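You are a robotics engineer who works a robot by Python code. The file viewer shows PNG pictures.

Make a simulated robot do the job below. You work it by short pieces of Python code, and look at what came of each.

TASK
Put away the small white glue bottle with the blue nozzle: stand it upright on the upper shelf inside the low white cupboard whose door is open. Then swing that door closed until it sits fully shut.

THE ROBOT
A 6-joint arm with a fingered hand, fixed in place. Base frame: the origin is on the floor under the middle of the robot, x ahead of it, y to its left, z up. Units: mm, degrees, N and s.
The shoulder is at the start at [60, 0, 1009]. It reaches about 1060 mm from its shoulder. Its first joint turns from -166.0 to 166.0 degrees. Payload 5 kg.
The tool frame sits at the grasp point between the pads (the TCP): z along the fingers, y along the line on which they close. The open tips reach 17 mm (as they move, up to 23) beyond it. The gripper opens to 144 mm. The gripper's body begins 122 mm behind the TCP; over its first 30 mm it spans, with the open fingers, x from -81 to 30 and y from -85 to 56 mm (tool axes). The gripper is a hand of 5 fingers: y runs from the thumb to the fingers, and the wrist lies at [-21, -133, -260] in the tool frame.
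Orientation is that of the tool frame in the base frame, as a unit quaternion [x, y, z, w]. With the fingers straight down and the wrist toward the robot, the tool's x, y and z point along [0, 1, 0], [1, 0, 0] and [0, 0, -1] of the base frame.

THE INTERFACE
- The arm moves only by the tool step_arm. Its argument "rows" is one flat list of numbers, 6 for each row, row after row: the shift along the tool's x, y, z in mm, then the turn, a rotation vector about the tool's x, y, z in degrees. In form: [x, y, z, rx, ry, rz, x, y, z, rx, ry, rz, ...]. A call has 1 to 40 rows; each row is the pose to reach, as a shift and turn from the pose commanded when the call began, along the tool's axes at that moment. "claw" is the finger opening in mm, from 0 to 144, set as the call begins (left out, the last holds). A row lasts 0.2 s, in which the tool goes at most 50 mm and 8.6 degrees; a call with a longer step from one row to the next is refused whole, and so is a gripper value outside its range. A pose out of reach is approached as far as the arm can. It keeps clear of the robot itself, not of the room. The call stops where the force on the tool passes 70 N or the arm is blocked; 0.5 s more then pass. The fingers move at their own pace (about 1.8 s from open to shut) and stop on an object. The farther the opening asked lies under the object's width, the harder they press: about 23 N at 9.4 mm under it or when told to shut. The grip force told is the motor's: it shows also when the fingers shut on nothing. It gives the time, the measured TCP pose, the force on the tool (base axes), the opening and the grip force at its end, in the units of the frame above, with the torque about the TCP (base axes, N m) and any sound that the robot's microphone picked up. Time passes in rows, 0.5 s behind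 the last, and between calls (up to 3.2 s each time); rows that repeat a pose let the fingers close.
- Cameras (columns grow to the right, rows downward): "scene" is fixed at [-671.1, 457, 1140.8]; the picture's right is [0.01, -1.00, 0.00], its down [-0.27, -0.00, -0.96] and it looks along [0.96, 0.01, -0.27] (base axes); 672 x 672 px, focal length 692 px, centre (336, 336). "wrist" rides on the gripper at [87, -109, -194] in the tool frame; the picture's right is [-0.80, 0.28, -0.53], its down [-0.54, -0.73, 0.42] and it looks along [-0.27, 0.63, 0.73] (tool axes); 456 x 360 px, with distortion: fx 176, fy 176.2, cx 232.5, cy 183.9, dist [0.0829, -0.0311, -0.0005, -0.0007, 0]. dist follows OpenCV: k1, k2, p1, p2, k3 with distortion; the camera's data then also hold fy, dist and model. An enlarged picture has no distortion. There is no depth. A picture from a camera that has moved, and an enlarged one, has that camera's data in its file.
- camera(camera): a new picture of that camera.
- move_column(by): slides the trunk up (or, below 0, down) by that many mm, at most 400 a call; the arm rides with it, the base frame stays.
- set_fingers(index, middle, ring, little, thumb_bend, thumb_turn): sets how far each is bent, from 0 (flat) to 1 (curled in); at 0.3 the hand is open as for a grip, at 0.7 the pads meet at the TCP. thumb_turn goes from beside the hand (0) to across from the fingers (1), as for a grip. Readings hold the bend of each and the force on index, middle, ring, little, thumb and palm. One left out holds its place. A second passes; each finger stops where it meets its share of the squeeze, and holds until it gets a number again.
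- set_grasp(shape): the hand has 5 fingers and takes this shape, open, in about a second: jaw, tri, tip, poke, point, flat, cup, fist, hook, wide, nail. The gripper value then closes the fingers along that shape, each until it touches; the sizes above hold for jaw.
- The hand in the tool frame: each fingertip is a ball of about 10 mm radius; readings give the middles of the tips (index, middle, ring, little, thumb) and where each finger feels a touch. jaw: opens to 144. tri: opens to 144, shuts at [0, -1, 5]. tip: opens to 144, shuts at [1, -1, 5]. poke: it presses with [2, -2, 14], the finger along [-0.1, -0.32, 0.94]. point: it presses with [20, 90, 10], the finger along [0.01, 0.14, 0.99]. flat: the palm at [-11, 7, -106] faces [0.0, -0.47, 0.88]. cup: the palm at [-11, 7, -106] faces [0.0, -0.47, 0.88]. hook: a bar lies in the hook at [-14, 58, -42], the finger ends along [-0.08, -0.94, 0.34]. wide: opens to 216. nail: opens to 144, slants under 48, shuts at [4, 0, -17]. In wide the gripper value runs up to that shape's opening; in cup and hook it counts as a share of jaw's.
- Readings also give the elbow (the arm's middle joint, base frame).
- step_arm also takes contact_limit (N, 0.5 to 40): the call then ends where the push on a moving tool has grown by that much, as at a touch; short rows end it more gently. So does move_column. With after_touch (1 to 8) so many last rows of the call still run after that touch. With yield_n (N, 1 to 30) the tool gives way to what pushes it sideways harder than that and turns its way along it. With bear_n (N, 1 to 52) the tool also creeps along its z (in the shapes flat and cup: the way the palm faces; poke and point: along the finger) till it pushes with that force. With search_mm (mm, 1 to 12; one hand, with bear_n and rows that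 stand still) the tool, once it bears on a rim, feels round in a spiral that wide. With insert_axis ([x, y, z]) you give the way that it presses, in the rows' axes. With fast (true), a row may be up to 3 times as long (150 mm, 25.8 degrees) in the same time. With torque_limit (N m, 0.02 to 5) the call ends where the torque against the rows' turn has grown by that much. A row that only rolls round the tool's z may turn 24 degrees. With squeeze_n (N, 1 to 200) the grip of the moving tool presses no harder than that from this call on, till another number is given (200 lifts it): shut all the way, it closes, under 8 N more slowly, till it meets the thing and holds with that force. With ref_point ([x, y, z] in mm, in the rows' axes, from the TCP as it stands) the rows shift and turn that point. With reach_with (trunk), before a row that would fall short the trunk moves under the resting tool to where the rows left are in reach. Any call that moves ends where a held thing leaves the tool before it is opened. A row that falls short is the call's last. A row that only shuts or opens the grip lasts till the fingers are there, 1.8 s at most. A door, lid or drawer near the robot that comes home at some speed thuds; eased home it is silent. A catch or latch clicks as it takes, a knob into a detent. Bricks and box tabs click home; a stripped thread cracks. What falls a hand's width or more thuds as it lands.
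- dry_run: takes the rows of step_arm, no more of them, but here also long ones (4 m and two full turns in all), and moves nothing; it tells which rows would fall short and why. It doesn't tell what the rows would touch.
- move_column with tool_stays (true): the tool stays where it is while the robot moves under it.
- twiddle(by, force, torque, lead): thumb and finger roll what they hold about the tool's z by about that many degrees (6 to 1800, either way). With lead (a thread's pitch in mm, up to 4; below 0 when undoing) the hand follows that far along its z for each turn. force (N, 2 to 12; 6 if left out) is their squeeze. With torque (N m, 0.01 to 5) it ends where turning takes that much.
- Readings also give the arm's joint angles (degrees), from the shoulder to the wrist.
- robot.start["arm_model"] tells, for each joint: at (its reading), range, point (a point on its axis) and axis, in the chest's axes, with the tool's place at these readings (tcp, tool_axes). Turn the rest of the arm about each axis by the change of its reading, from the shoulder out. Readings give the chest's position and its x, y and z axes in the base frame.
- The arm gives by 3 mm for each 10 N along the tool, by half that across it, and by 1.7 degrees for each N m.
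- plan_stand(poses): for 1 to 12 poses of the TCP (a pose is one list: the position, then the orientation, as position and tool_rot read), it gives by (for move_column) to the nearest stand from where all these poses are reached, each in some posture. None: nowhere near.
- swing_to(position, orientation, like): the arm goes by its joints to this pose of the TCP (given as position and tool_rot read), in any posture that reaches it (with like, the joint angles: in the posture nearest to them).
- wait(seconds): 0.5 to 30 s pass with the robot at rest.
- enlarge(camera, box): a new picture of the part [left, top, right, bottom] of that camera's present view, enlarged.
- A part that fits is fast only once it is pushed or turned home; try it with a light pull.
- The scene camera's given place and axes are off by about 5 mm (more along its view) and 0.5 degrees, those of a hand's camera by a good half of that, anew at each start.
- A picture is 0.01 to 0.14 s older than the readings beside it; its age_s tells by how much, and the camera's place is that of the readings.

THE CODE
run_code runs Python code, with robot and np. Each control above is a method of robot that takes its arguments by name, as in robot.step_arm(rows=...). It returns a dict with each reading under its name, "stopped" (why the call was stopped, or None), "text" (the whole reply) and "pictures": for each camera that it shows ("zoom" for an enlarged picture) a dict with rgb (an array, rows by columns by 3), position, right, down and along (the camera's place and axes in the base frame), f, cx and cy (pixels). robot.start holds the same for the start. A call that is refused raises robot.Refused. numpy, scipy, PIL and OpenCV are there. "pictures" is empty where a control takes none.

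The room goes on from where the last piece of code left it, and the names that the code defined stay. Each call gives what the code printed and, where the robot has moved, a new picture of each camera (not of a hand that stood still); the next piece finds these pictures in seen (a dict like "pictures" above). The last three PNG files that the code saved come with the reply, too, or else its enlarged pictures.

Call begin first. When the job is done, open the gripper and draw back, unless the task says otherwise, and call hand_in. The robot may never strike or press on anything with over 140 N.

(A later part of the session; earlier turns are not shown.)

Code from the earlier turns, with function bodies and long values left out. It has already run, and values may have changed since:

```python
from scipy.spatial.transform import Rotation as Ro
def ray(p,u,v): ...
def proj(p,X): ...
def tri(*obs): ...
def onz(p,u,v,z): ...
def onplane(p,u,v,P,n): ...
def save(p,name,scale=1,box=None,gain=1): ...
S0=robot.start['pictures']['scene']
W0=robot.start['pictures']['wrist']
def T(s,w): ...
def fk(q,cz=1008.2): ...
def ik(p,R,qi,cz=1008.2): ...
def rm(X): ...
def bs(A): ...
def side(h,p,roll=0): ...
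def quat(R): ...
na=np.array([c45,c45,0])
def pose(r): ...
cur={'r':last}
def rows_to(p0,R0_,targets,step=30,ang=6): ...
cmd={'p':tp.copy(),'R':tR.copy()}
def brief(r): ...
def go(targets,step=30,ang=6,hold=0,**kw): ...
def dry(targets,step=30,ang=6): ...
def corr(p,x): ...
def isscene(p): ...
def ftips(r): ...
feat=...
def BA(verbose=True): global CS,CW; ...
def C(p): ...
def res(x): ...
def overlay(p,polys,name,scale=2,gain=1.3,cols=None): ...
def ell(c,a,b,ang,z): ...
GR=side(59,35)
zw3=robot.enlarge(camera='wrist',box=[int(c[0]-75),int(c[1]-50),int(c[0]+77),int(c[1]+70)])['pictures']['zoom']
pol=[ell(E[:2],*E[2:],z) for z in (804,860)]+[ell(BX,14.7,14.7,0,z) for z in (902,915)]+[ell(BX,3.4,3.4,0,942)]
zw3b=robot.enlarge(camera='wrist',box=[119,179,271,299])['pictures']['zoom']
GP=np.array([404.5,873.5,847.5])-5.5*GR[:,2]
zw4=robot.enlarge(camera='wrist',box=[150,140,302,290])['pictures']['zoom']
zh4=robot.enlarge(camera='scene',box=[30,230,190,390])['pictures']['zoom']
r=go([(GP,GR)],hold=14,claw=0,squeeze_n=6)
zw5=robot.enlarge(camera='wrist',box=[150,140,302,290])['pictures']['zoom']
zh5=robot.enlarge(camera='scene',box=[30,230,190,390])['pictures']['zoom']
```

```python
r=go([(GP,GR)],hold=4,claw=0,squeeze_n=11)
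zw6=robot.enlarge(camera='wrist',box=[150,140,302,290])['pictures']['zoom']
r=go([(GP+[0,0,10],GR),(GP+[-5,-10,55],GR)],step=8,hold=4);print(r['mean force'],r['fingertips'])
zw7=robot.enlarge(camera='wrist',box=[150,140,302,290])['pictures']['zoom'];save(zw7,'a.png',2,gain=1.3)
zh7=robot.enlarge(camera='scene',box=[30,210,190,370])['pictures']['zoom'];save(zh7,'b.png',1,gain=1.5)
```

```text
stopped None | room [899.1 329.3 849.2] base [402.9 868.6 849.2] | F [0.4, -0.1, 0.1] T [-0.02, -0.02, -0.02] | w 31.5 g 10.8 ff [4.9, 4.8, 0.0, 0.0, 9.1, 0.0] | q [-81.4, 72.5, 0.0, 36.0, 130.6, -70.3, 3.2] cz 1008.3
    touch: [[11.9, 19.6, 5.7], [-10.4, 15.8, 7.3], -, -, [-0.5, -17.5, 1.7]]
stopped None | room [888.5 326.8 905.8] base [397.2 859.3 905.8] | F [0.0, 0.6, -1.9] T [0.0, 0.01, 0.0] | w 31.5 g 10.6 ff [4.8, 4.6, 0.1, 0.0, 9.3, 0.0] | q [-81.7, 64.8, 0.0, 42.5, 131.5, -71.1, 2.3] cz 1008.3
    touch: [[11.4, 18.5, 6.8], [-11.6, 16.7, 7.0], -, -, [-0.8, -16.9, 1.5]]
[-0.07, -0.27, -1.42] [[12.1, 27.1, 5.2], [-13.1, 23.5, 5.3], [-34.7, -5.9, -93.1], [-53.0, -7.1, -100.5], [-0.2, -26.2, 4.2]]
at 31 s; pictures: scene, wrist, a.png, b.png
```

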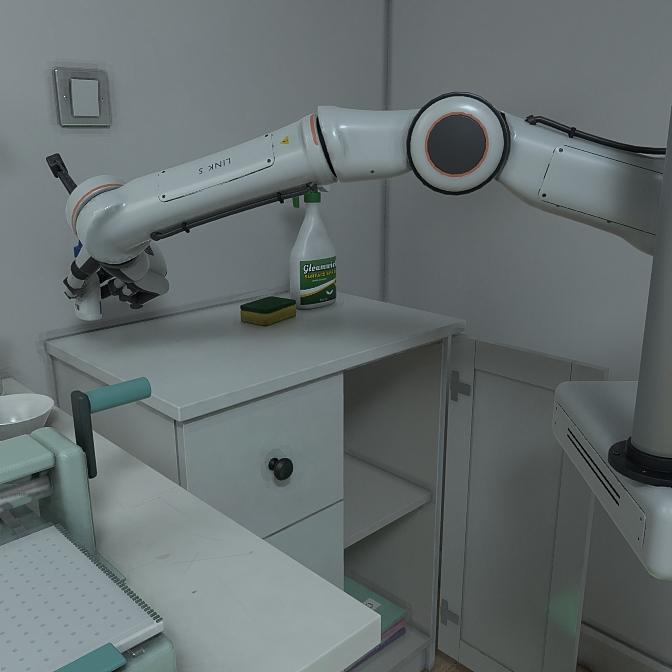

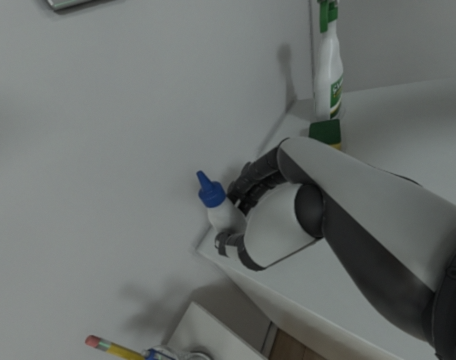

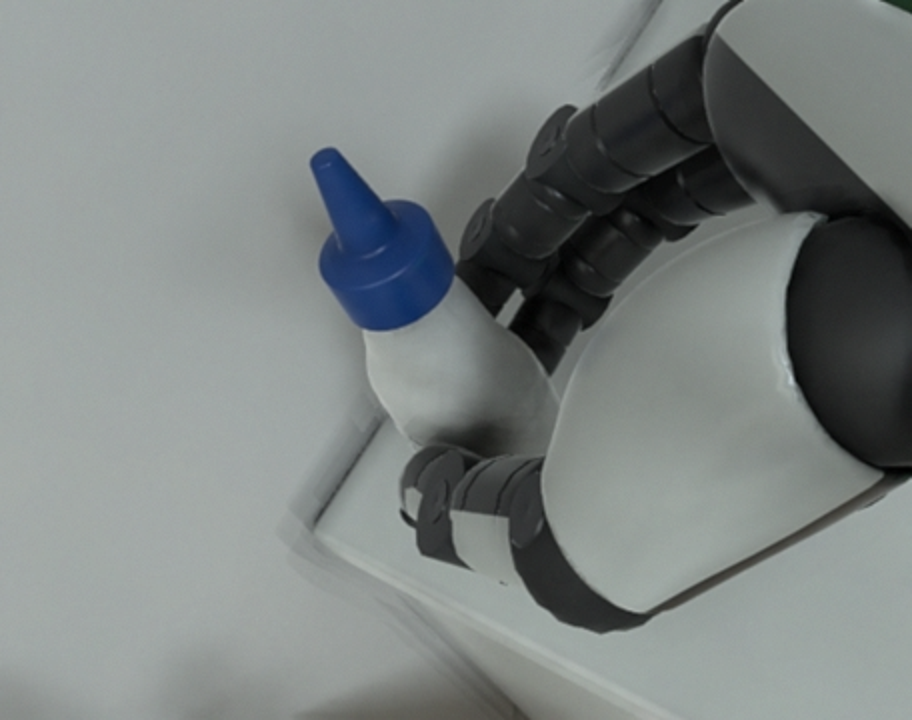

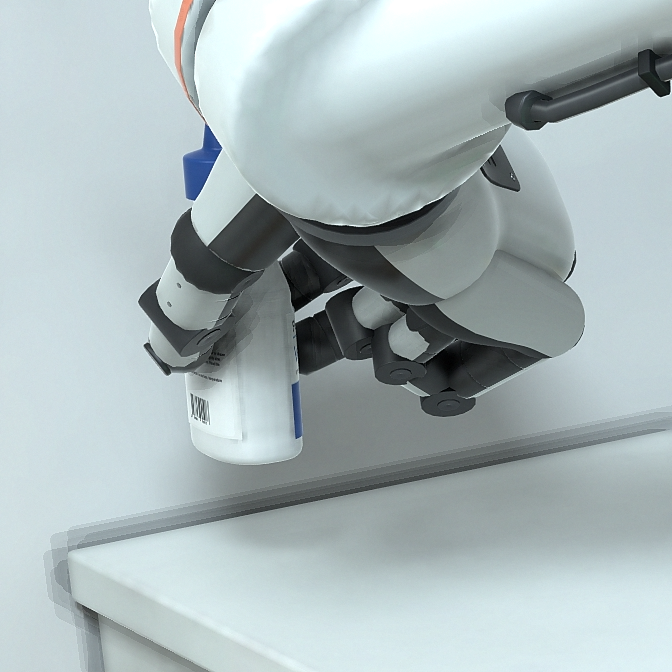

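```python
Sc=C(S0);Wc=C(W0)
print('drawer edge',[rm(onplane(Sc,u,v,bs([594,0,0]),na)) for u,v in [(343.5,373),(344,500),(344,575)]])
print('knob',rm(onplane(Sc,283,469,bs([565,0,0]),na)),rm(onplane(Sc,275,464,bs([594,0,0]),na)))
print('shelf front',[rm(onz(Wc,u/3,v/3,430)) for u,v in [(372,622),(80,678)]],[rm(onz(Sc,u/2,v/2,430)) for u,v in [(862,988),(690,1078),(692,908)]])
print('side panel',[rm(onplane(Sc,u/2,v/2,bs([610,0,0]),na)) for u,v in [(886,678),(897,675),(860,1330)]])
print('platform',[onz(Sc,u/2,v/2,837) for u,v in [(1113,785),(1135,763),(1300,1000),(1222,915)]])
# collision model (room frame boxes; platform in base frame)
def boxd(P,lo,hi):
    d=np.maximum(np.maximum(np.array(lo)-P,P-np.array(hi)),0);return np.linalg.norm(d,axis=-1)
boxes={'top':([586,-262,777],[1003,360,801]),'drawers':([592,52,0],[1000,350,780]),'rside':([608,-250,0],[1000,-229,780]),'shelf':([628,-230,412],[1000,55,431]),
'door':([300,-262,50],[600,-228,775]),'knob':([555,170,660],[594,225,715]),'table':([170,430,0],[1000,1500,760]),'crank':([200,480,760],[520,700,990]),'spray':([830,-215,800],[940,-80,1085]),'sponge':([790,-110,800],[900,10,835]),'wall':([1000,-2000,0],[1100,2000,2500]),'wallR':([-2000,-600,0],[2000,-520,2500])}
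hand_tri=[([12,28,5],12),([-12,25,5],12),([0,-27,4],13),([10,55,-25],14),([-14,55,-25],14),([10,65,-65],16),([-14,65,-65],16),([-45,55,-75],18),([-62,45,-80],18),([-60,25,-48],14),([-38,22,-42],14),([0,-52,-25],15),([3,-55,-60],16),([5,-45,-105],26),([-20,10,-110],50),([-21,-35,-140],48),([-21,-70,-178],45),([87,-109,-194],32),([50,-100,-200],15)]
def seg(a,b,r,n=8): return [(a+(b-a)*t,r) for t in np.linspace(0,1,n)]
def check(targets,hand,bottle=True,cz=None,q=None,step=30,ang=6,skip=(),p0=None,R0_=None,show=True):
    cz=cz or cur['r']['chest position'][2];q=np.array(cur['r']['joint angles']) if q is None else q
    pa,Ra=(cmd['p'],cmd['R']) if p0 is None else (p0,R0_)
    for pb,Rb in targets:
        best={};emax=0;dq=0
        for row in rows_to(pa,Ra,[(pb,Rb)],step,ang):
            p=pa+Ra@row[:3];R=Ra@Ro.from_rotvec(np.radians(row[3:])).as_matrix()
            qn,e=ik(p,R,q,cz);dq=max(dq,np.abs(qn-q).max());q=qn;emax=max(emax,e);pts=fk(q,cz)[2]
            parts={'hand':[(p+R@np.array(c),r_) for c,r_ in hand],'fore':seg(pts[3],pts[5],55)+[(pts[5],68),(pts[3],70)],'upper':seg(pts[1],pts[3],60)}
            if bottle: parts['bottle']=[(p+R@(GR.T@np.array([0,0,h])+[0,0,5]),r_) for h,r_ in [(-22,29),(10,29),(50,18),(85,10)]]
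            for pn,L in parts.items():
                P=np.array([l[0] for l in L]);rr=np.array([l[1] for l in L])
                for bn,(lo,hi) in boxes.items():
                    if bn in skip: continue
                    d=(boxd(rm(P),lo,hi)-rr).min();best[pn+'-'+bn]=min(best.get(pn+'-'+bn,1e9),d)
                if pn!='upper':
                    d=(boxd(P,[-140,-195,cz-255],[190,195,cz-171])-rr).min();best[pn+'-plat']=min(best.get(pn+'-plat',1e9),d)
        if show: print(rm(pb),'q',q,'err %.1f dq %.0f'%(emax,dq),'wrist',rm(pts[5]),[(k,int(v)) for k,v in sorted(best.items(),key=lambda kv:kv[1])[:4]])
        pa,Ra=np.array(pb,float),Rb
    return q
pathA=[(bs([760,260,930]),side(59,35)),(bs([600,60,930]),side(40,35)),(bs([520,-30,930]),side(27,35))]
pathB=[(bs([520,-40,750]),side(27,35)),(bs([520,-70,530]),side(27,35))]
pathC=[(bs([600,-95,515]),side(42,35)),(bs([720,-95,505]),side(60,35))]
check(pathA+pathB+pathC,hand_tri)
dry(pathA+pathB+pathC,step=60,ang=12)
```

```text
drawer edge [array([594. ,  55.2, 770.6]), array([594. ,  55.1, 544.8]), array([594. ,  55.8, 399.1])]
knob [565.  208.4 668.4] [594.  199.8 663. ]
shelf front [array([ 632.6, -229.6,  430. ]), array([631.9,  35.6, 430. ])] [array([ 629.3, -229.3,  430. ]), array([637.4,  10. , 430. ]), array([ 881.2, -236.6,  430. ])]
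side panel [array([ 610. , -223.9,  764.4]), array([ 610. , -240.9,  763.8]), array([ 610. , -222. ,   25.5])]
platform [array([120.4, 203.6, 837. ]), array([158.5, 178.9, 837. ]), array([-132.2,  198.6,  837. ]), array([-52.4, 202.1, 837. ])]
[760. 260. 930.] q [-83.9  36.9   0.   88.7 120.4 -67.   21.9] err 0.0 dq 12 wrist [ 509.   334.8 1061.8] [('bottle-top', 55), ('fore-crank', 68), ('hand-top', 73), ('bottle-drawers', 76)]
[600.  60. 930.] q [-81.4  14.4   0.  123.7 127.1 -78.3  42.8] err 0.0 dq 5 wrist [ 387.1  212.4 1061.8] [('bottle-top', 75), ('hand-top', 93), ('bottle-drawers', 96), ('fore-crank', 105)]
[520. -30. 930.] q [-79.4   6.7   0.  134.2 136.4 -85.7  50.7] err 0.0 dq 2 wrist [ 346.8  166.4 1061.8] [('bottle-top', 75), ('bottle-drawers', 96), ('hand-top', 104), ('hand-drawers', 130)]
[520. -40. 750.] q [-78.1  35.5   0.  132.1 121.1 -75.7  74.6] err 0.0 dq 4 wrist [346.8 156.4 881.8] [('bottle-top', 33), ('hand-top', 41), ('hand-drawers', 68), ('bottle-drawers', 84)]
[520. -70. 530.] q [-73.9  73.1   0.  112.6 107.3 -74.1  94.2] err 0.0 dq 5 wrist [346.8 126.4 661.8] [('bottle-top', 44), ('hand-top', 65), ('hand-drawers', 70), ('fore-plat', 79)]
[600. -95. 515.] q [-60.2  75.6   0.  109.9  80.3 -77.3  94.2] err 0.0 dq 9 wrist [381.9  49.9 646.8] [('bottle-shelf', 34), ('hand-door', 54), ('fore-plat', 64), ('hand-shelf', 66)]
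[720. -95. 505.] q [-47.4  78.2   0.   97.2  50.3 -69.1  83.4] err 0.0 dq 6 wrist [467.8 -24.6 636.8] [('bottle-shelf', 20), ('hand-drawers', 34), ('hand-shelf', 38), ('hand-rside', 39)]
every row is in reach
fingertips at the last pose, as now bent (base frame): [[605.0, 438.0, 512.0], [595.0, 427.0, 492.0], [523.0, 362.0, 530.0], [514.0, 348.0, 519.0], [555.0, 458.0, 503.0]]
at 31 s; pictures: scene, wrist
```

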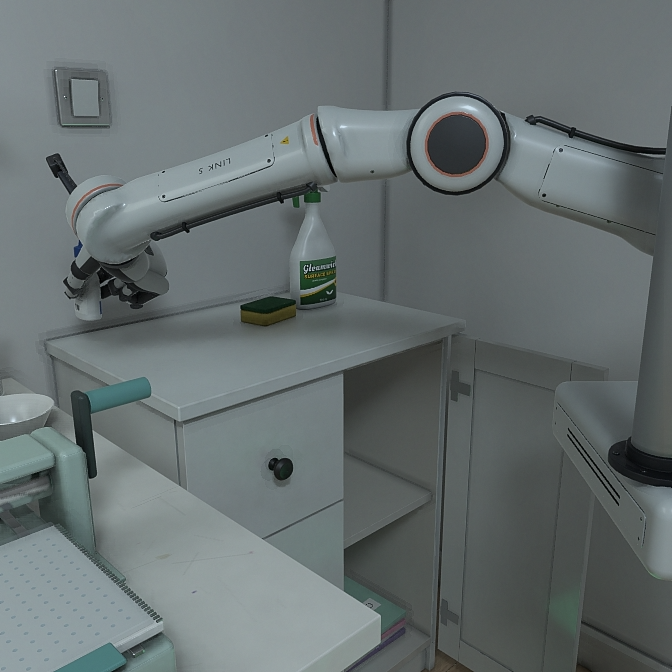

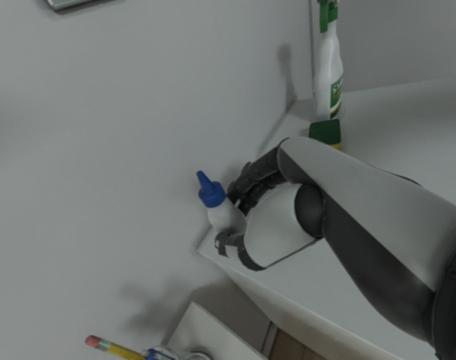

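```python
boxes['drawers']=([592,38,0],[1000,350,780]);boxes['rside']=([606,-250,0],[1000,-224,780])
r=go(pathA,step=20,ang=3,hold=2);print(r['fingertips'])
z=robot.enlarge(camera='wrist',box=[150,140,302,290])['pictures']['zoom'];save(z,'a.png',2,gain=1.3);zw8=z
c=proj(C(S0),pose(r)[0])[0]
zh8=robot.enlarge(camera='scene',box=[int(c[0]-80),int(c[1]-90),int(c[0]+80),int(c[1]+70)])['pictures']['zoom'];save(zh8,'b.png',1,gain=1.5);r8=r
```

```text
stopped None | room [519.5 -30.3 930.2] base [388.8 345.9 930.2] | F [0.2, 0.0, -1.1] T [0.0, -0.01, -0.01] | w 30.8 g 11.5 ff [3.8, 4.7, 0.0, 0.0, 8.2, 0.0] | q [-79.4, 6.3, 0.0, 134.3, 136.6, -85.6, 50.5] cz 1008.4
    touch: [[12.6, 19.3, 5.6], [-10.4, 16.0, 6.7], -, -, [-0.5, -17.5, 3.1]]
[[11.6, 26.2, 5.0], [-11.9, 23.5, 5.2], [-34.7, -5.9, -93.1], [-53.0, -7.1, -100.5], [-0.2, -26.2, 4.2]]
at 37 s; pictures: scene, wrist, a.png, b.png
```

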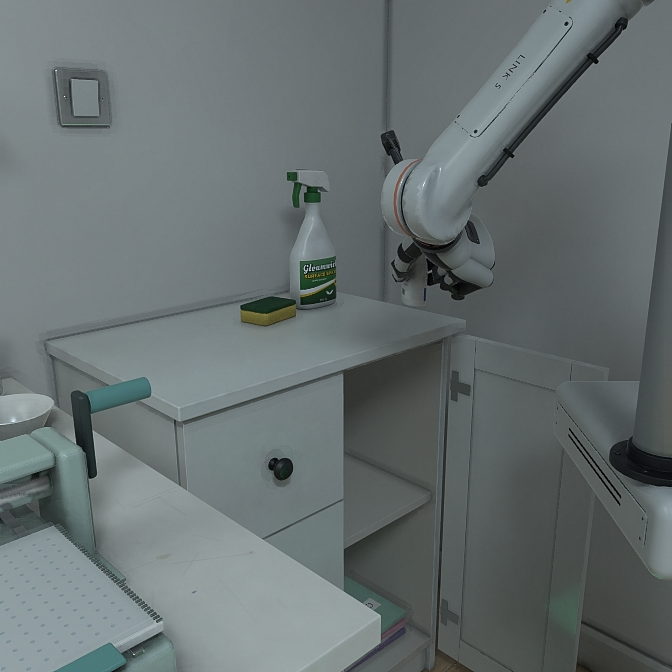

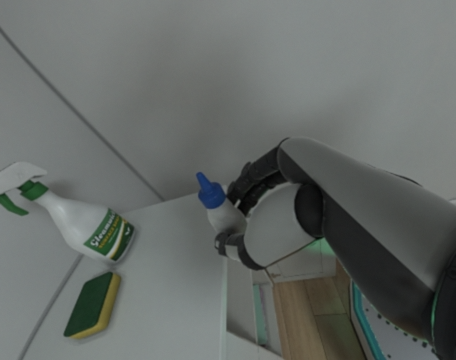

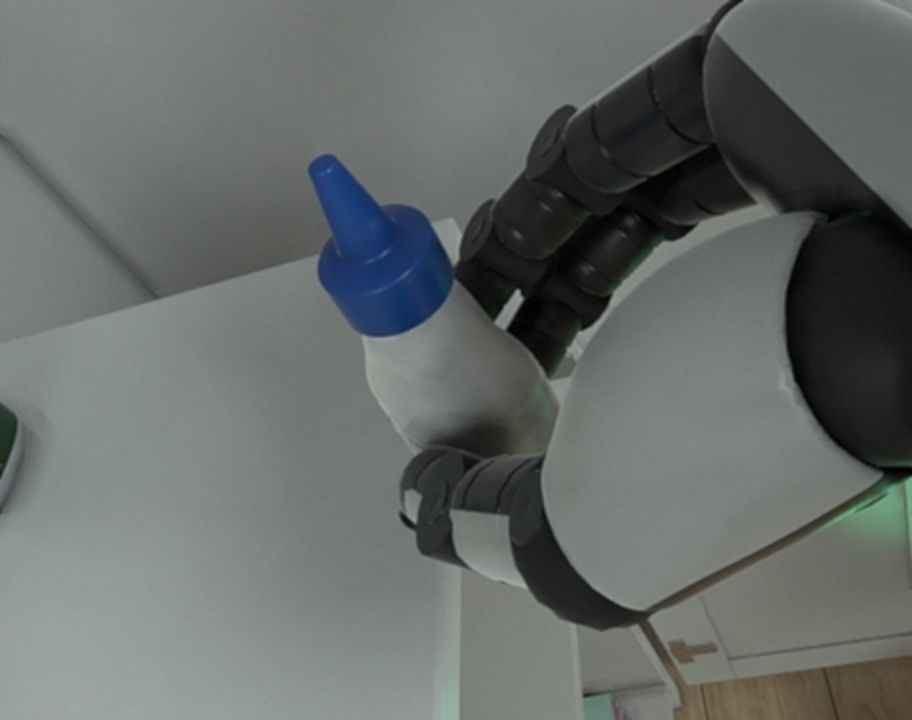

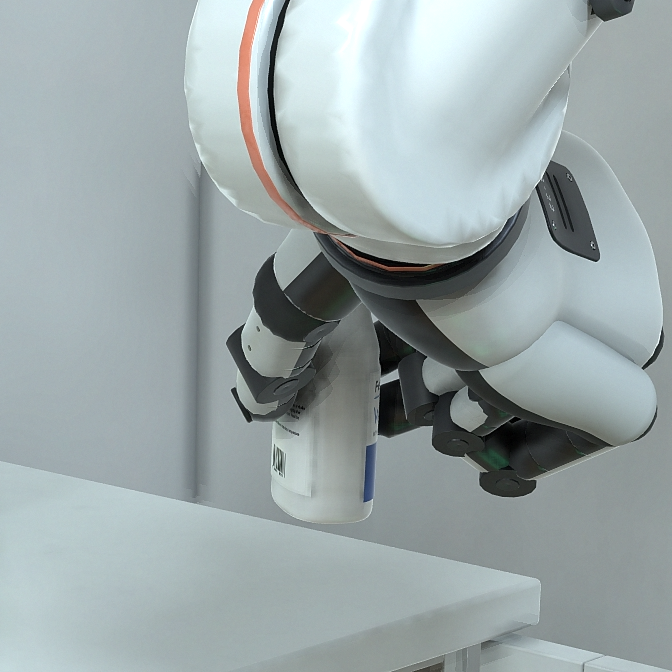

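```python
print('top edge a',[rm(onz(C(seen['wrist']),u,v,800)) for u,v in [(225,240),(225,355)]])
r=go([pathB[0]],step=15,contact_limit=6,claw=0,squeeze_n=13)
if r['stopped'] is None:
    r=go([(bs([520,-70,540]),side(27,35))],step=15,contact_limit=6,hold=1)
z=robot.enlarge(camera='wrist',box=[150,140,302,290])['pictures']['zoom'];save(z,'a.png',2,gain=1.3);zw9=z
W9=robot.camera(camera='wrist')['pictures']['wrist'];save(W9,'b.png',3,gain=1.5);r9=r
```

```text
top edge a [array([583.2, -87.3, 800. ]), array([579.3,  82.3, 800. ])]
stopped None | room [519.8 -41.1 751.3] base [396.6 338.5 751.3] | F [0.0, 0.0, -0.6] T [0.03, 0.03, -0.01] | w 30.8 g 12.7 ff [6.2, 5.3, 0.1, 0.0, 11.1, 0.0] | q [-78.1, 35.0, 0.0, 132.5, 121.0, -75.5, 74.7] cz 1008.4
    touch: [[12.1, 19.1, 6.0], [-11.5, 15.8, 6.8], -, -, [0.5, -18.1, 2.9]]
stopped None | room [520.4 -70.  540.7] base [417.5 318.5 540.7] | F [-0.9, 0.4, -1.1] T [0.01, 0.02, -0.05] | w 30.8 g 12.9 ff [5.9, 5.5, 0.0, 0.1, 11.3, 0.1] | q [-73.9, 71.1, 0.0, 114.4, 107.2, -73.9, 94.2] cz 1008.4
    touch: [[12.9, 18.7, 5.9], [-11.5, 16.3, 7.2], -, -, [-0.9, -17.3, 2.8]]
at 54 s; pictures: scene, wrist, a.png, b.png
```

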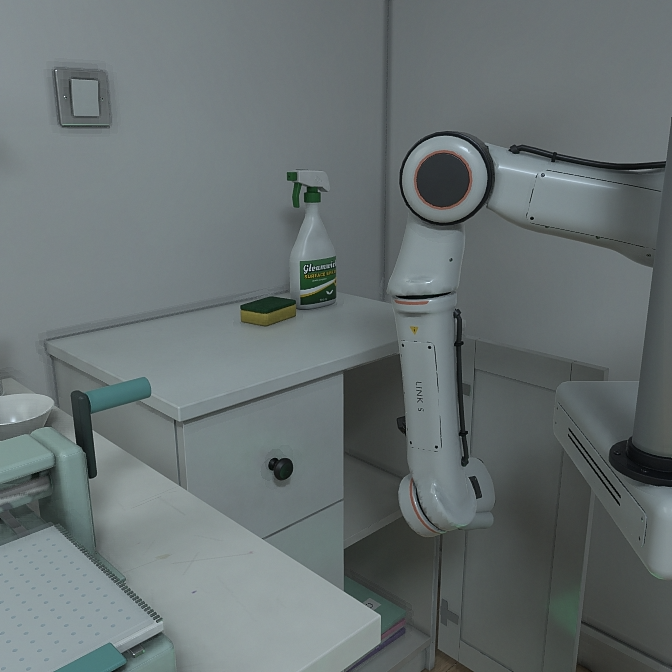

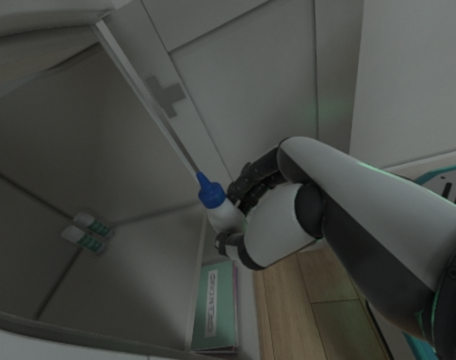

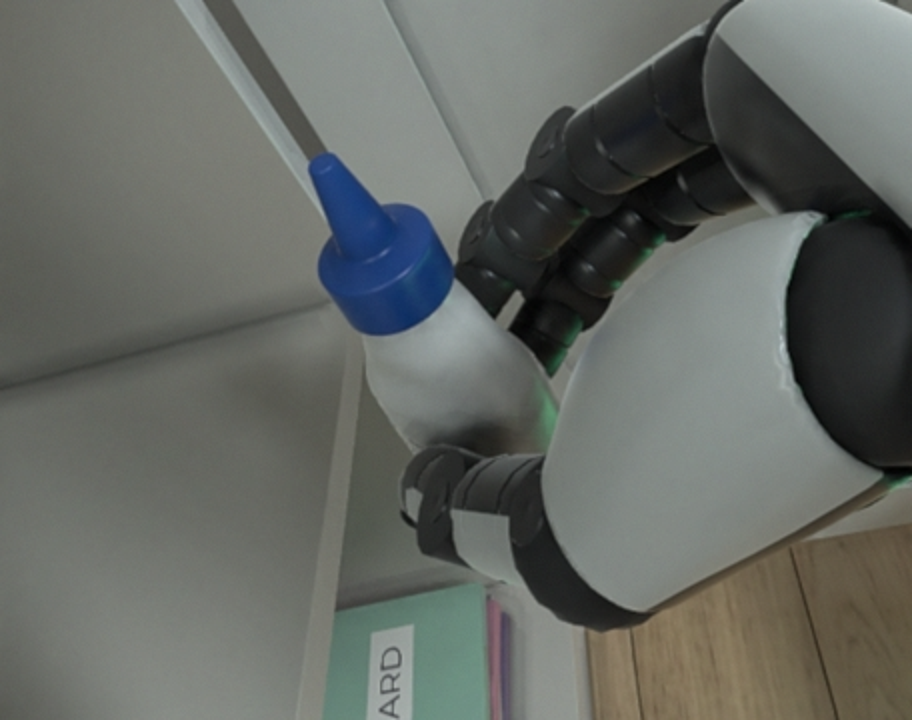

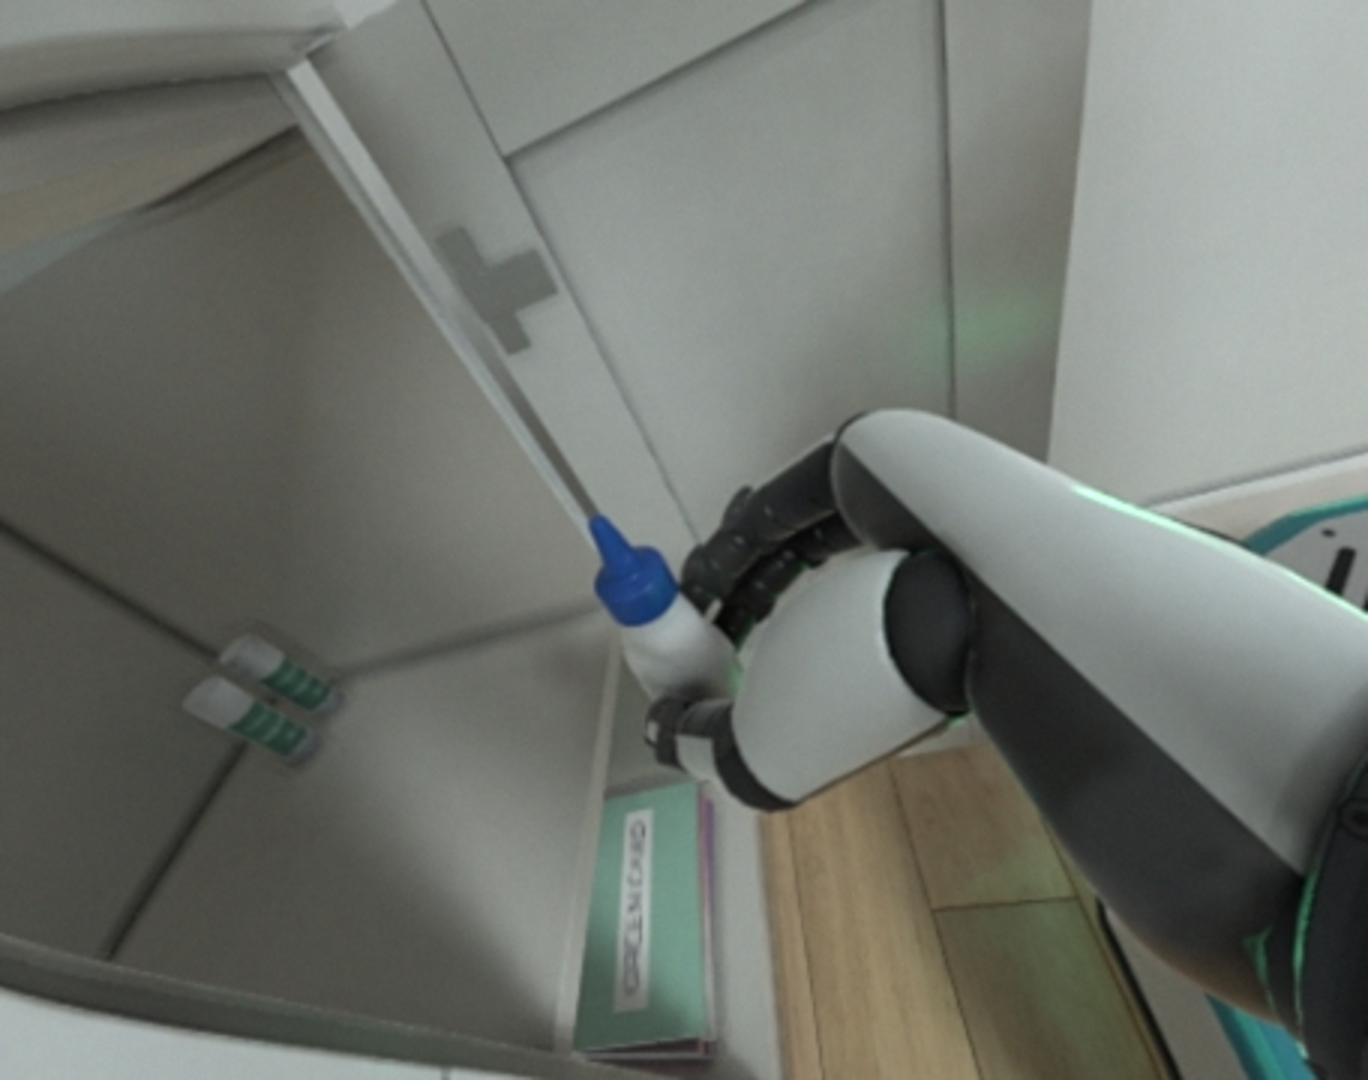

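```python
Wc9=C(W9)
print('sticks',[rm(onz(Wc9,u/3,v/3,430)) for u,v in [(333,700),(305,748)]])
print('shelf front',[rm(onz(Wc9,u/3,v/3,430)) for u,v in [(612,660),(557,1040)]],'back',rm(onz(Wc9,108/3,955/3,430)),'right',rm(onz(Wc9,450/3,648/3,430)))
print('divider',[rm(onplane(Wc9,u/3,v/3,bs([610,0,0]),na)) for u,v in [(5,935),(300,1005),(550,1052)]])
print('top rail',[rm(onplane(Wc9,u/3,v/3,bs([610,0,0]),na)) for u,v in [(5,112),(270,75)]],'side',[rm(onplane(Wc9,u/3,v/3,bs([610,0,0]),na)) for u,v in [(287,70),(440,310),(585,530)]])
pathC=[(bs([600,-90,515]),side(45,35)),(bs([660,-95,510]),side(58,35)),(bs([730,-95,505]),side(62,35))]
check(pathC,hand_tri)
r=go(pathC[:2],step=12,ang=2.5,contact_limit=6,hold=1)
```

```text
sticks [array([ 915.2, -213.6,  430. ]), array([ 915.7, -167.8,  430. ])]
shelf front [array([ 628.3, -178.9,  430. ]), array([629.9,  31.4, 430. ])] back [999.8 -31.9 430. ] right [ 800. -239.  430.]
divider [array([610. ,  39.1, 659. ]), array([610. ,  39.4, 590.5]), array([610. ,  39.2, 466.7])]
top rail [array([ 610. , -106.2,  774.8]), array([ 610. , -228.5,  774.5])] side [array([ 610. , -243. ,  775.6]), array([ 610. , -234.6,  677.9]), array([ 610. , -227. ,  520.6])]
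[600. -90. 515.] q [-59.4  75.6   0.  111.1  76.7 -78.6  95.5] err 0.0 dq 10 wrist [374.6  43.3 646.8] [('bottle-shelf', 34), ('hand-door', 56), ('fore-plat', 57), ('hand-drawers', 60)]
[660. -95. 510.] q [-49.1  76.4   0.  106.8  54.6 -77.2  90.8] err 0.0 dq 8 wrist [410.4 -15.8 641.8] [('bottle-shelf', 25), ('hand-rside', 35), ('hand-door', 41), ('hand-drawers', 49)]
[730. -95. 505.] q [-46.1  78.4   0.   96.   46.8 -67.8  82.7] err 0.0 dq 4 wrist [475.5 -33.4 636.8] [('bottle-shelf', 20), ('hand-drawers', 28), ('hand-rside', 32), ('hand-shelf', 38)]
stopped None | room [660.9 -95.3 510.9] base [534.7 399.9 510.9] | F [0.3, 0.3, -1.7] T [-0.02, 0.0, 0.0] | w 28.8 g 13.0 ff [6.2, 4.9, 0.0, 0.0, 11.0, 0.1] | q [-49.3, 76.1, 0.0, 107.1, 55.1, -77.1, 90.9] cz 1007.8
    touch: [[12.5, 17.9, 6.2], [-11.6, 16.3, 7.5], -, -, [0.0, -17.6, 3.3]]
at 61 s; pictures: scene, wrist
```

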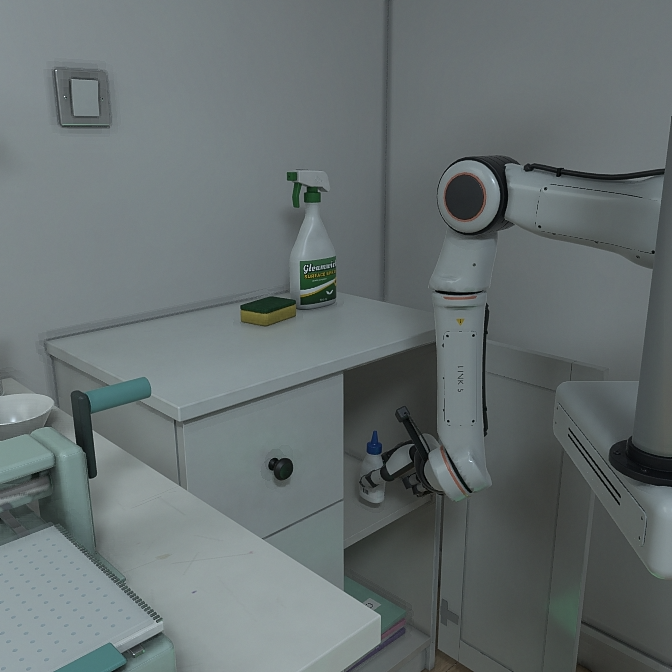

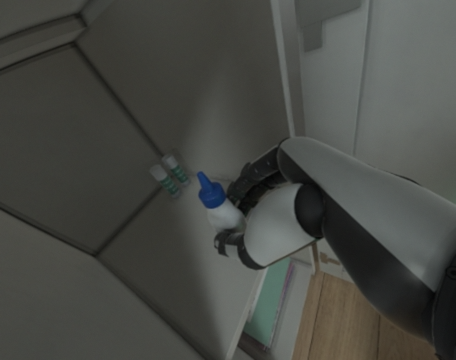

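```python
r10=r
zh10=robot.enlarge(camera='scene',box=[330,410,442,522])['pictures']['zoom']
zw10=robot.enlarge(camera='wrist',box=[150,140,302,290])['pictures']['zoom']
p,R=pose(r);ctr=p+R@np.array([0,1.5,5.5])
pol=[ell(ctr,28.5,17.5,42,ctr[2]+h) for h in (-43,13)]+[ell(ctr,14.7,14.7,0,ctr[2]+h) for h in (55,68)]+[ell(ctr,3.4,3.4,0,ctr[2]+94)]
overlay(zh10,pol,'a.png',1.5,gain=1.5);overlay(zw10,pol,'b.png',2,gain=1.5);print(ctr)
```

```text
[538.4 402.9 507.7]
at 61 s; pictures: a.png, b.png
```

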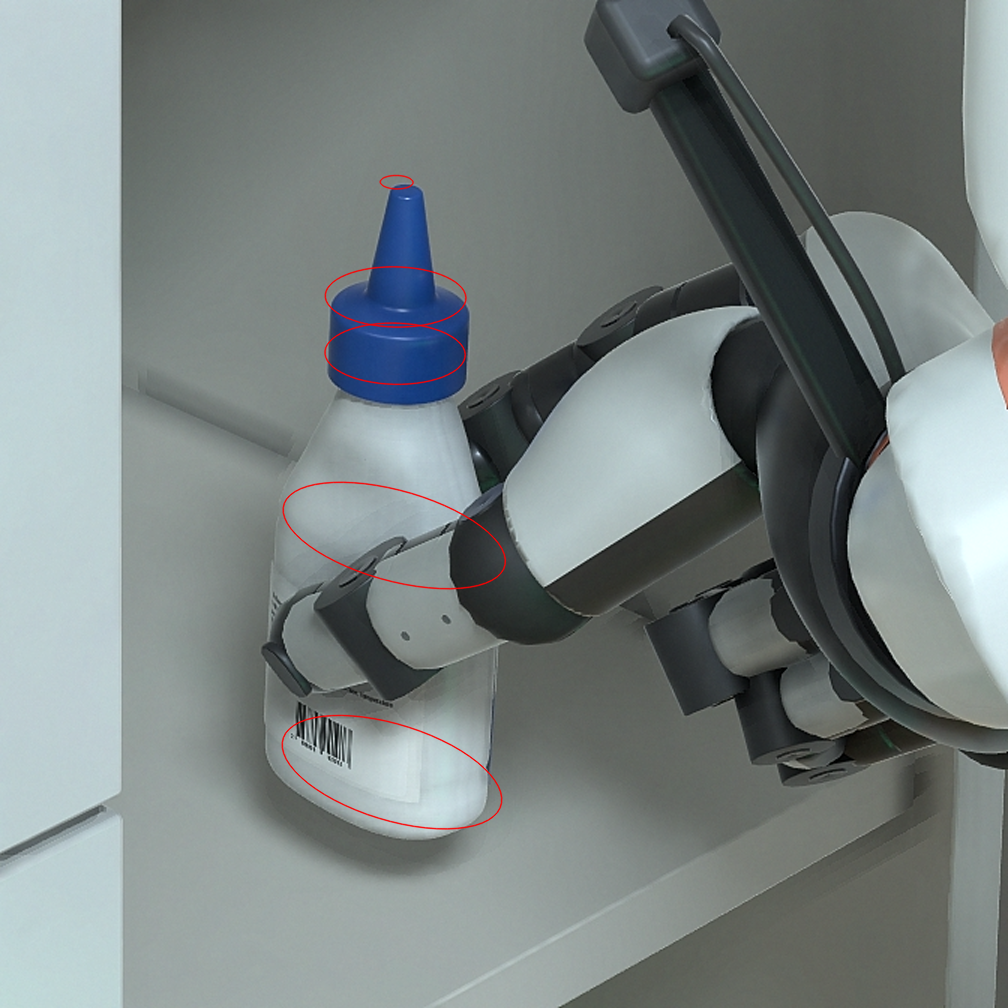

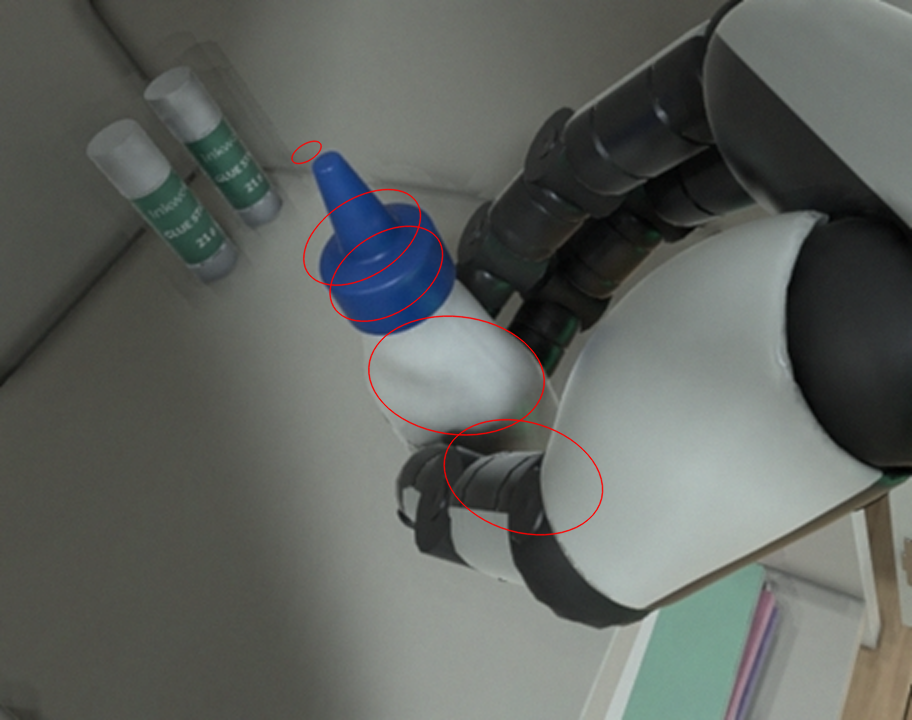

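```python
PR=Ro.from_euler('x',-2.2,degrees=True).as_matrix()@side(62,35)
PP=bs([718,-97,500])
check([(PP,PR),(PP-[0,0,24],PR)],hand_tri)
r=go([(PP,PR)],step=12,ang=2.5,contact_limit=6,hold=3);print(r.get('mean force'))
r=go([(PP-[0,0,32],PR)],step=1.5,contact_limit=2.5);print(r['text'])
zh11=robot.enlarge(camera='scene',box=[320,410,432,522])['pictures']['zoom'];save(zh11,'a.png',1.5,gain=1.5)
zw11=robot.enlarge(camera='wrist',box=[150,140,302,290])['pictures']['zoom'];save(zw11,'b.png',2,gain=1.5)
```

```text
[718. -97. 500.] q [-46.4  78.1   0.   97.5  48.1 -68.2  81. ] err 0.0 dq 5 wrist [467.1 -31.8 636.9] [('bottle-shelf', 15), ('hand-drawers', 25), ('hand-rside', 31), ('hand-shelf', 36)]
[718. -97. 476.] q [-46.4  81.9   0.   93.9  48.1 -68.4  81.2] err 0.0 dq 4 wrist [467.1 -31.8 612.9] [('bottle-shelf', -8), ('hand-shelf', 12), ('hand-drawers', 25), ('hand-rside', 31)]
stopped None | room [717.7 -96.6 500.4] base [575.8 439.2 500.4] | F [0.4, -0.2, -0.5] T [-0.03, -0.03, -0.01] | w 28.8 g 12.7 ff [6.0, 5.5, 0.0, 0.0, 11.3, 0.1] | q [-46.3, 77.9, 0.0, 97.7, 47.8, -68.3, 81.2] cz 1007.8
    touch: [[12.0, 18.5, 6.2], [-11.3, 15.8, 6.6], -, -, [-1.7, -17.6, 2.6]]
[0.41, -0.16, -1.37]
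resync, off by [-1.  -0.  16.1]
stopped stopped in row 13: the force on the tool changed by as much as was asked; the commanded pose now lies on the row's line, as far along as the tool got | room [717.3 -96.3 484.1] base [575.3 439.1 484.1] | F [-1.2, 0.2, 1.3] T [-0.03, 0.0, 0.02] | w 28.8 g 12.9 ff [6.5, 5.0, 0.0, 0.1, 11.6, 0.0] | q [-46.3, 80.4, 0.0, 95.4, 47.8, -68.5, 81.4] cz 1007.8
    touch: [[12.4, 18.6, 6.3], [-11.3, 15.1, 7.1], -, -, [0.4, -17.4, 2.7]]
time_s: 67.2
position: [575.3, 439.1, 484.1]
tool_rot: [0.765, 0.465, 0.386, -0.223]
contact_force: [-1.2, 0.2, 1.3]
wrist_torque: [-0.03, 0.0, 0.02]
gripper_width: 28.8
grip_force: 12.9
shape: tri
bend: [0.61, 0.63, 1.0, 1.0, 0.62, 1.0]
finger forces: [6.5, 5.0, 0.0, 0.1, 11.6, 0.0]
fingertips: [[11.4, 26.6, 6.0], [-12.6, 22.8, 4.5], [-34.7, -5.9, -93.1], [-53.0, -7.1, -100.5], [1.2, -26.2, 3.9]]
touch: [[12.4, 18.6, 6.3], [-11.3, 15.1, 7.1], -, -, [0.4, -17.4, 2.7]]
joint angles: [-46.3, 80.4, 0.0, 95.4, 47.8, -68.5, 81.4]
elbow: [303.5, 259.7, 1028.7]
joints allow a turn about the tool's z of: [60.0, -270.0]
trunk travel left (down, up): [-418.0, 172.0]
chest position: [0.6, 1.4, 1007.8]
chest axes: [[1.0, 0.0, -0.0009], [0.0, 1.0, -0.0017], [0.0009, 0.0017, 1.0]]
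stopped in row 13: the force on the tool changed by as much as was asked; the commanded pose now lies on the row's line, as far along as the tool got
at 67 s; pictures: scene, wrist, a.png, b.png
```

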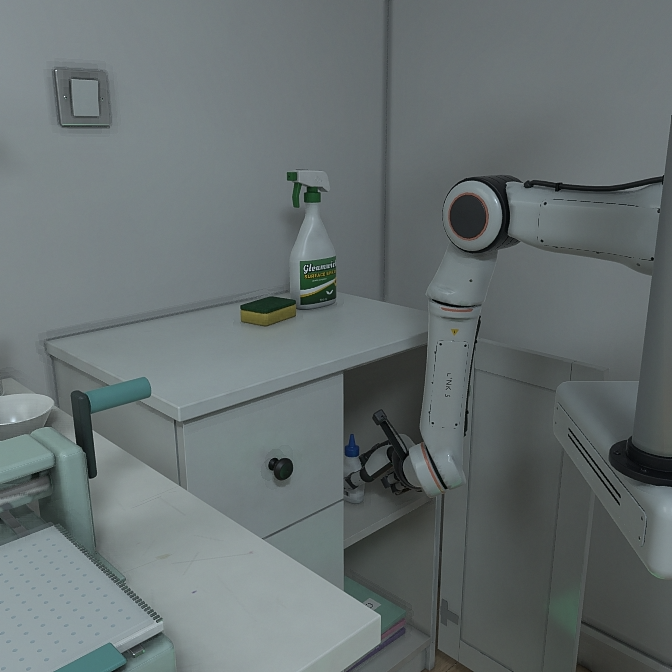

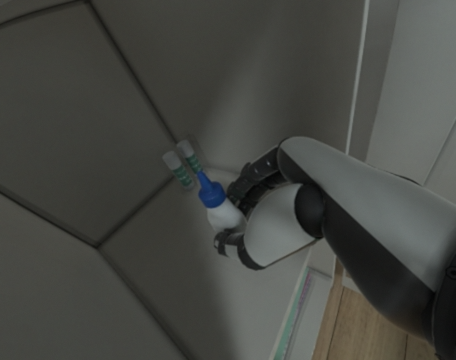

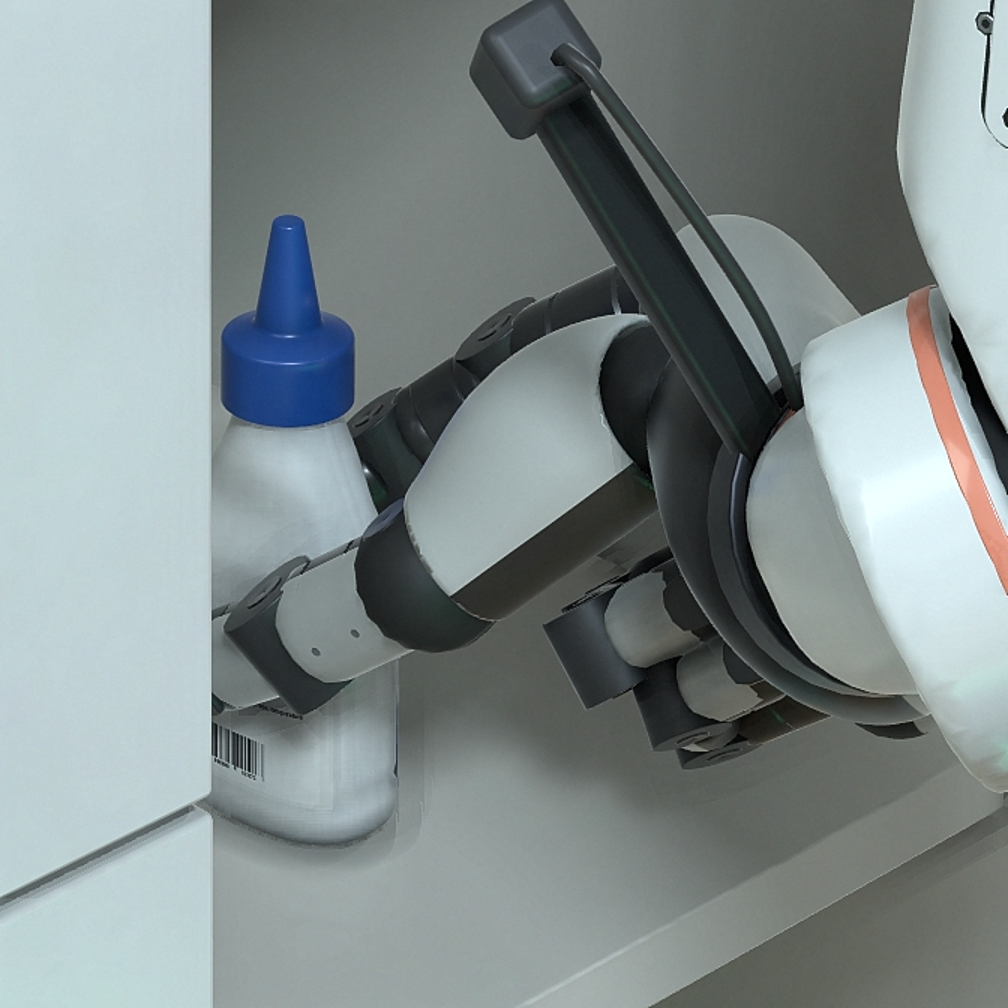

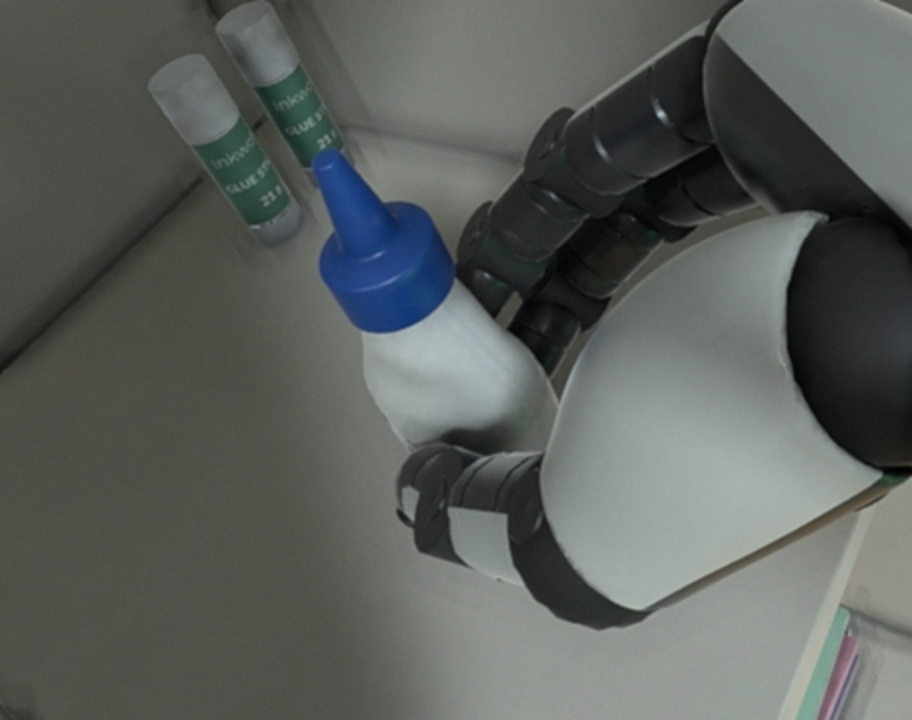

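```python
r=robot.wait(seconds=1);print(r.get('mean force'),r['contact_force'])
def still(n,**kw):
    r=robot.step_arm(rows=[0.]*6*n,**kw);cur['r']=r;brief(r);print('mean',r.get('mean force'));return r
r=still(4,claw=0,squeeze_n=4)
r=still(4,claw=42)
r=still(5,claw=78)
zh12=robot.enlarge(camera='scene',box=[320,410,432,522])['pictures']['zoom'];save(zh12,'a.png',1.5,gain=1.5)
zw12=robot.enlarge(camera='wrist',box=[150,140,302,290])['pictures']['zoom'];save(zw12,'b.png',2,gain=1.5)
print(r['fingertips'])
```

```text
[-0.08, 0.27, 0.54] [-1.1, 1.2, -0.5]
stopped None | room [717.1 -96.5 484.3] base [575.3 438.8 484.3] | F [0.2, 0.1, 1.3] T [0.04, 0.0, -0.01] | w 28.7 g 4.8 ff [2.5, 1.9, 0.0, 0.0, 4.7, 0.0] | q [-46.3, 80.4, 0.0, 95.5, 47.7, -68.5, 81.4] cz 1007.8
    touch: [[12.8, 17.9, 5.8], [-11.2, 15.9, 7.0], -, -, [-0.4, -17.6, 3.5]]
mean [-0.25, 0.23, 0.9]
stopped None | room [717.1 -96.4 484. ] base [575.3 438.9 484. ] | F [0.7, -0.9, -0.1] T [0.03, -0.03, -0.01] | w 40.7 g 0.2 ff [0.0, 0.1, 0.1, 0.1, 0.0, 0.0] | q [-46.3, 80.4, 0.0, 95.4, 47.8, -68.5, 81.4] cz 1007.8
mean [0.13, -0.07, 0.2]
stopped None | room [717.1 -96.4 484. ] base [575.3 438.9 484. ] | F [0.9, 0.1, 0.2] T [-0.01, 0.02, -0.02] | w 77.3 g 0.0 ff [0.1, 0.1, 0.1, 0.0, 0.1, 0.1] | q [-46.3, 80.4, 0.0, 95.4, 47.8, -68.5, 81.4] cz 1007.8
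mean [0.1, 0.1, -0.09]
[[12.8, 49.3, 5.2], [-13.1, 49.6, 4.4], [-35.5, -9.7, -78.9], [-52.5, -12.2, -88.1], [0.7, -51.0, 4.3]]
at 73 s; pictures: scene, wrist, a.png, b.png
```

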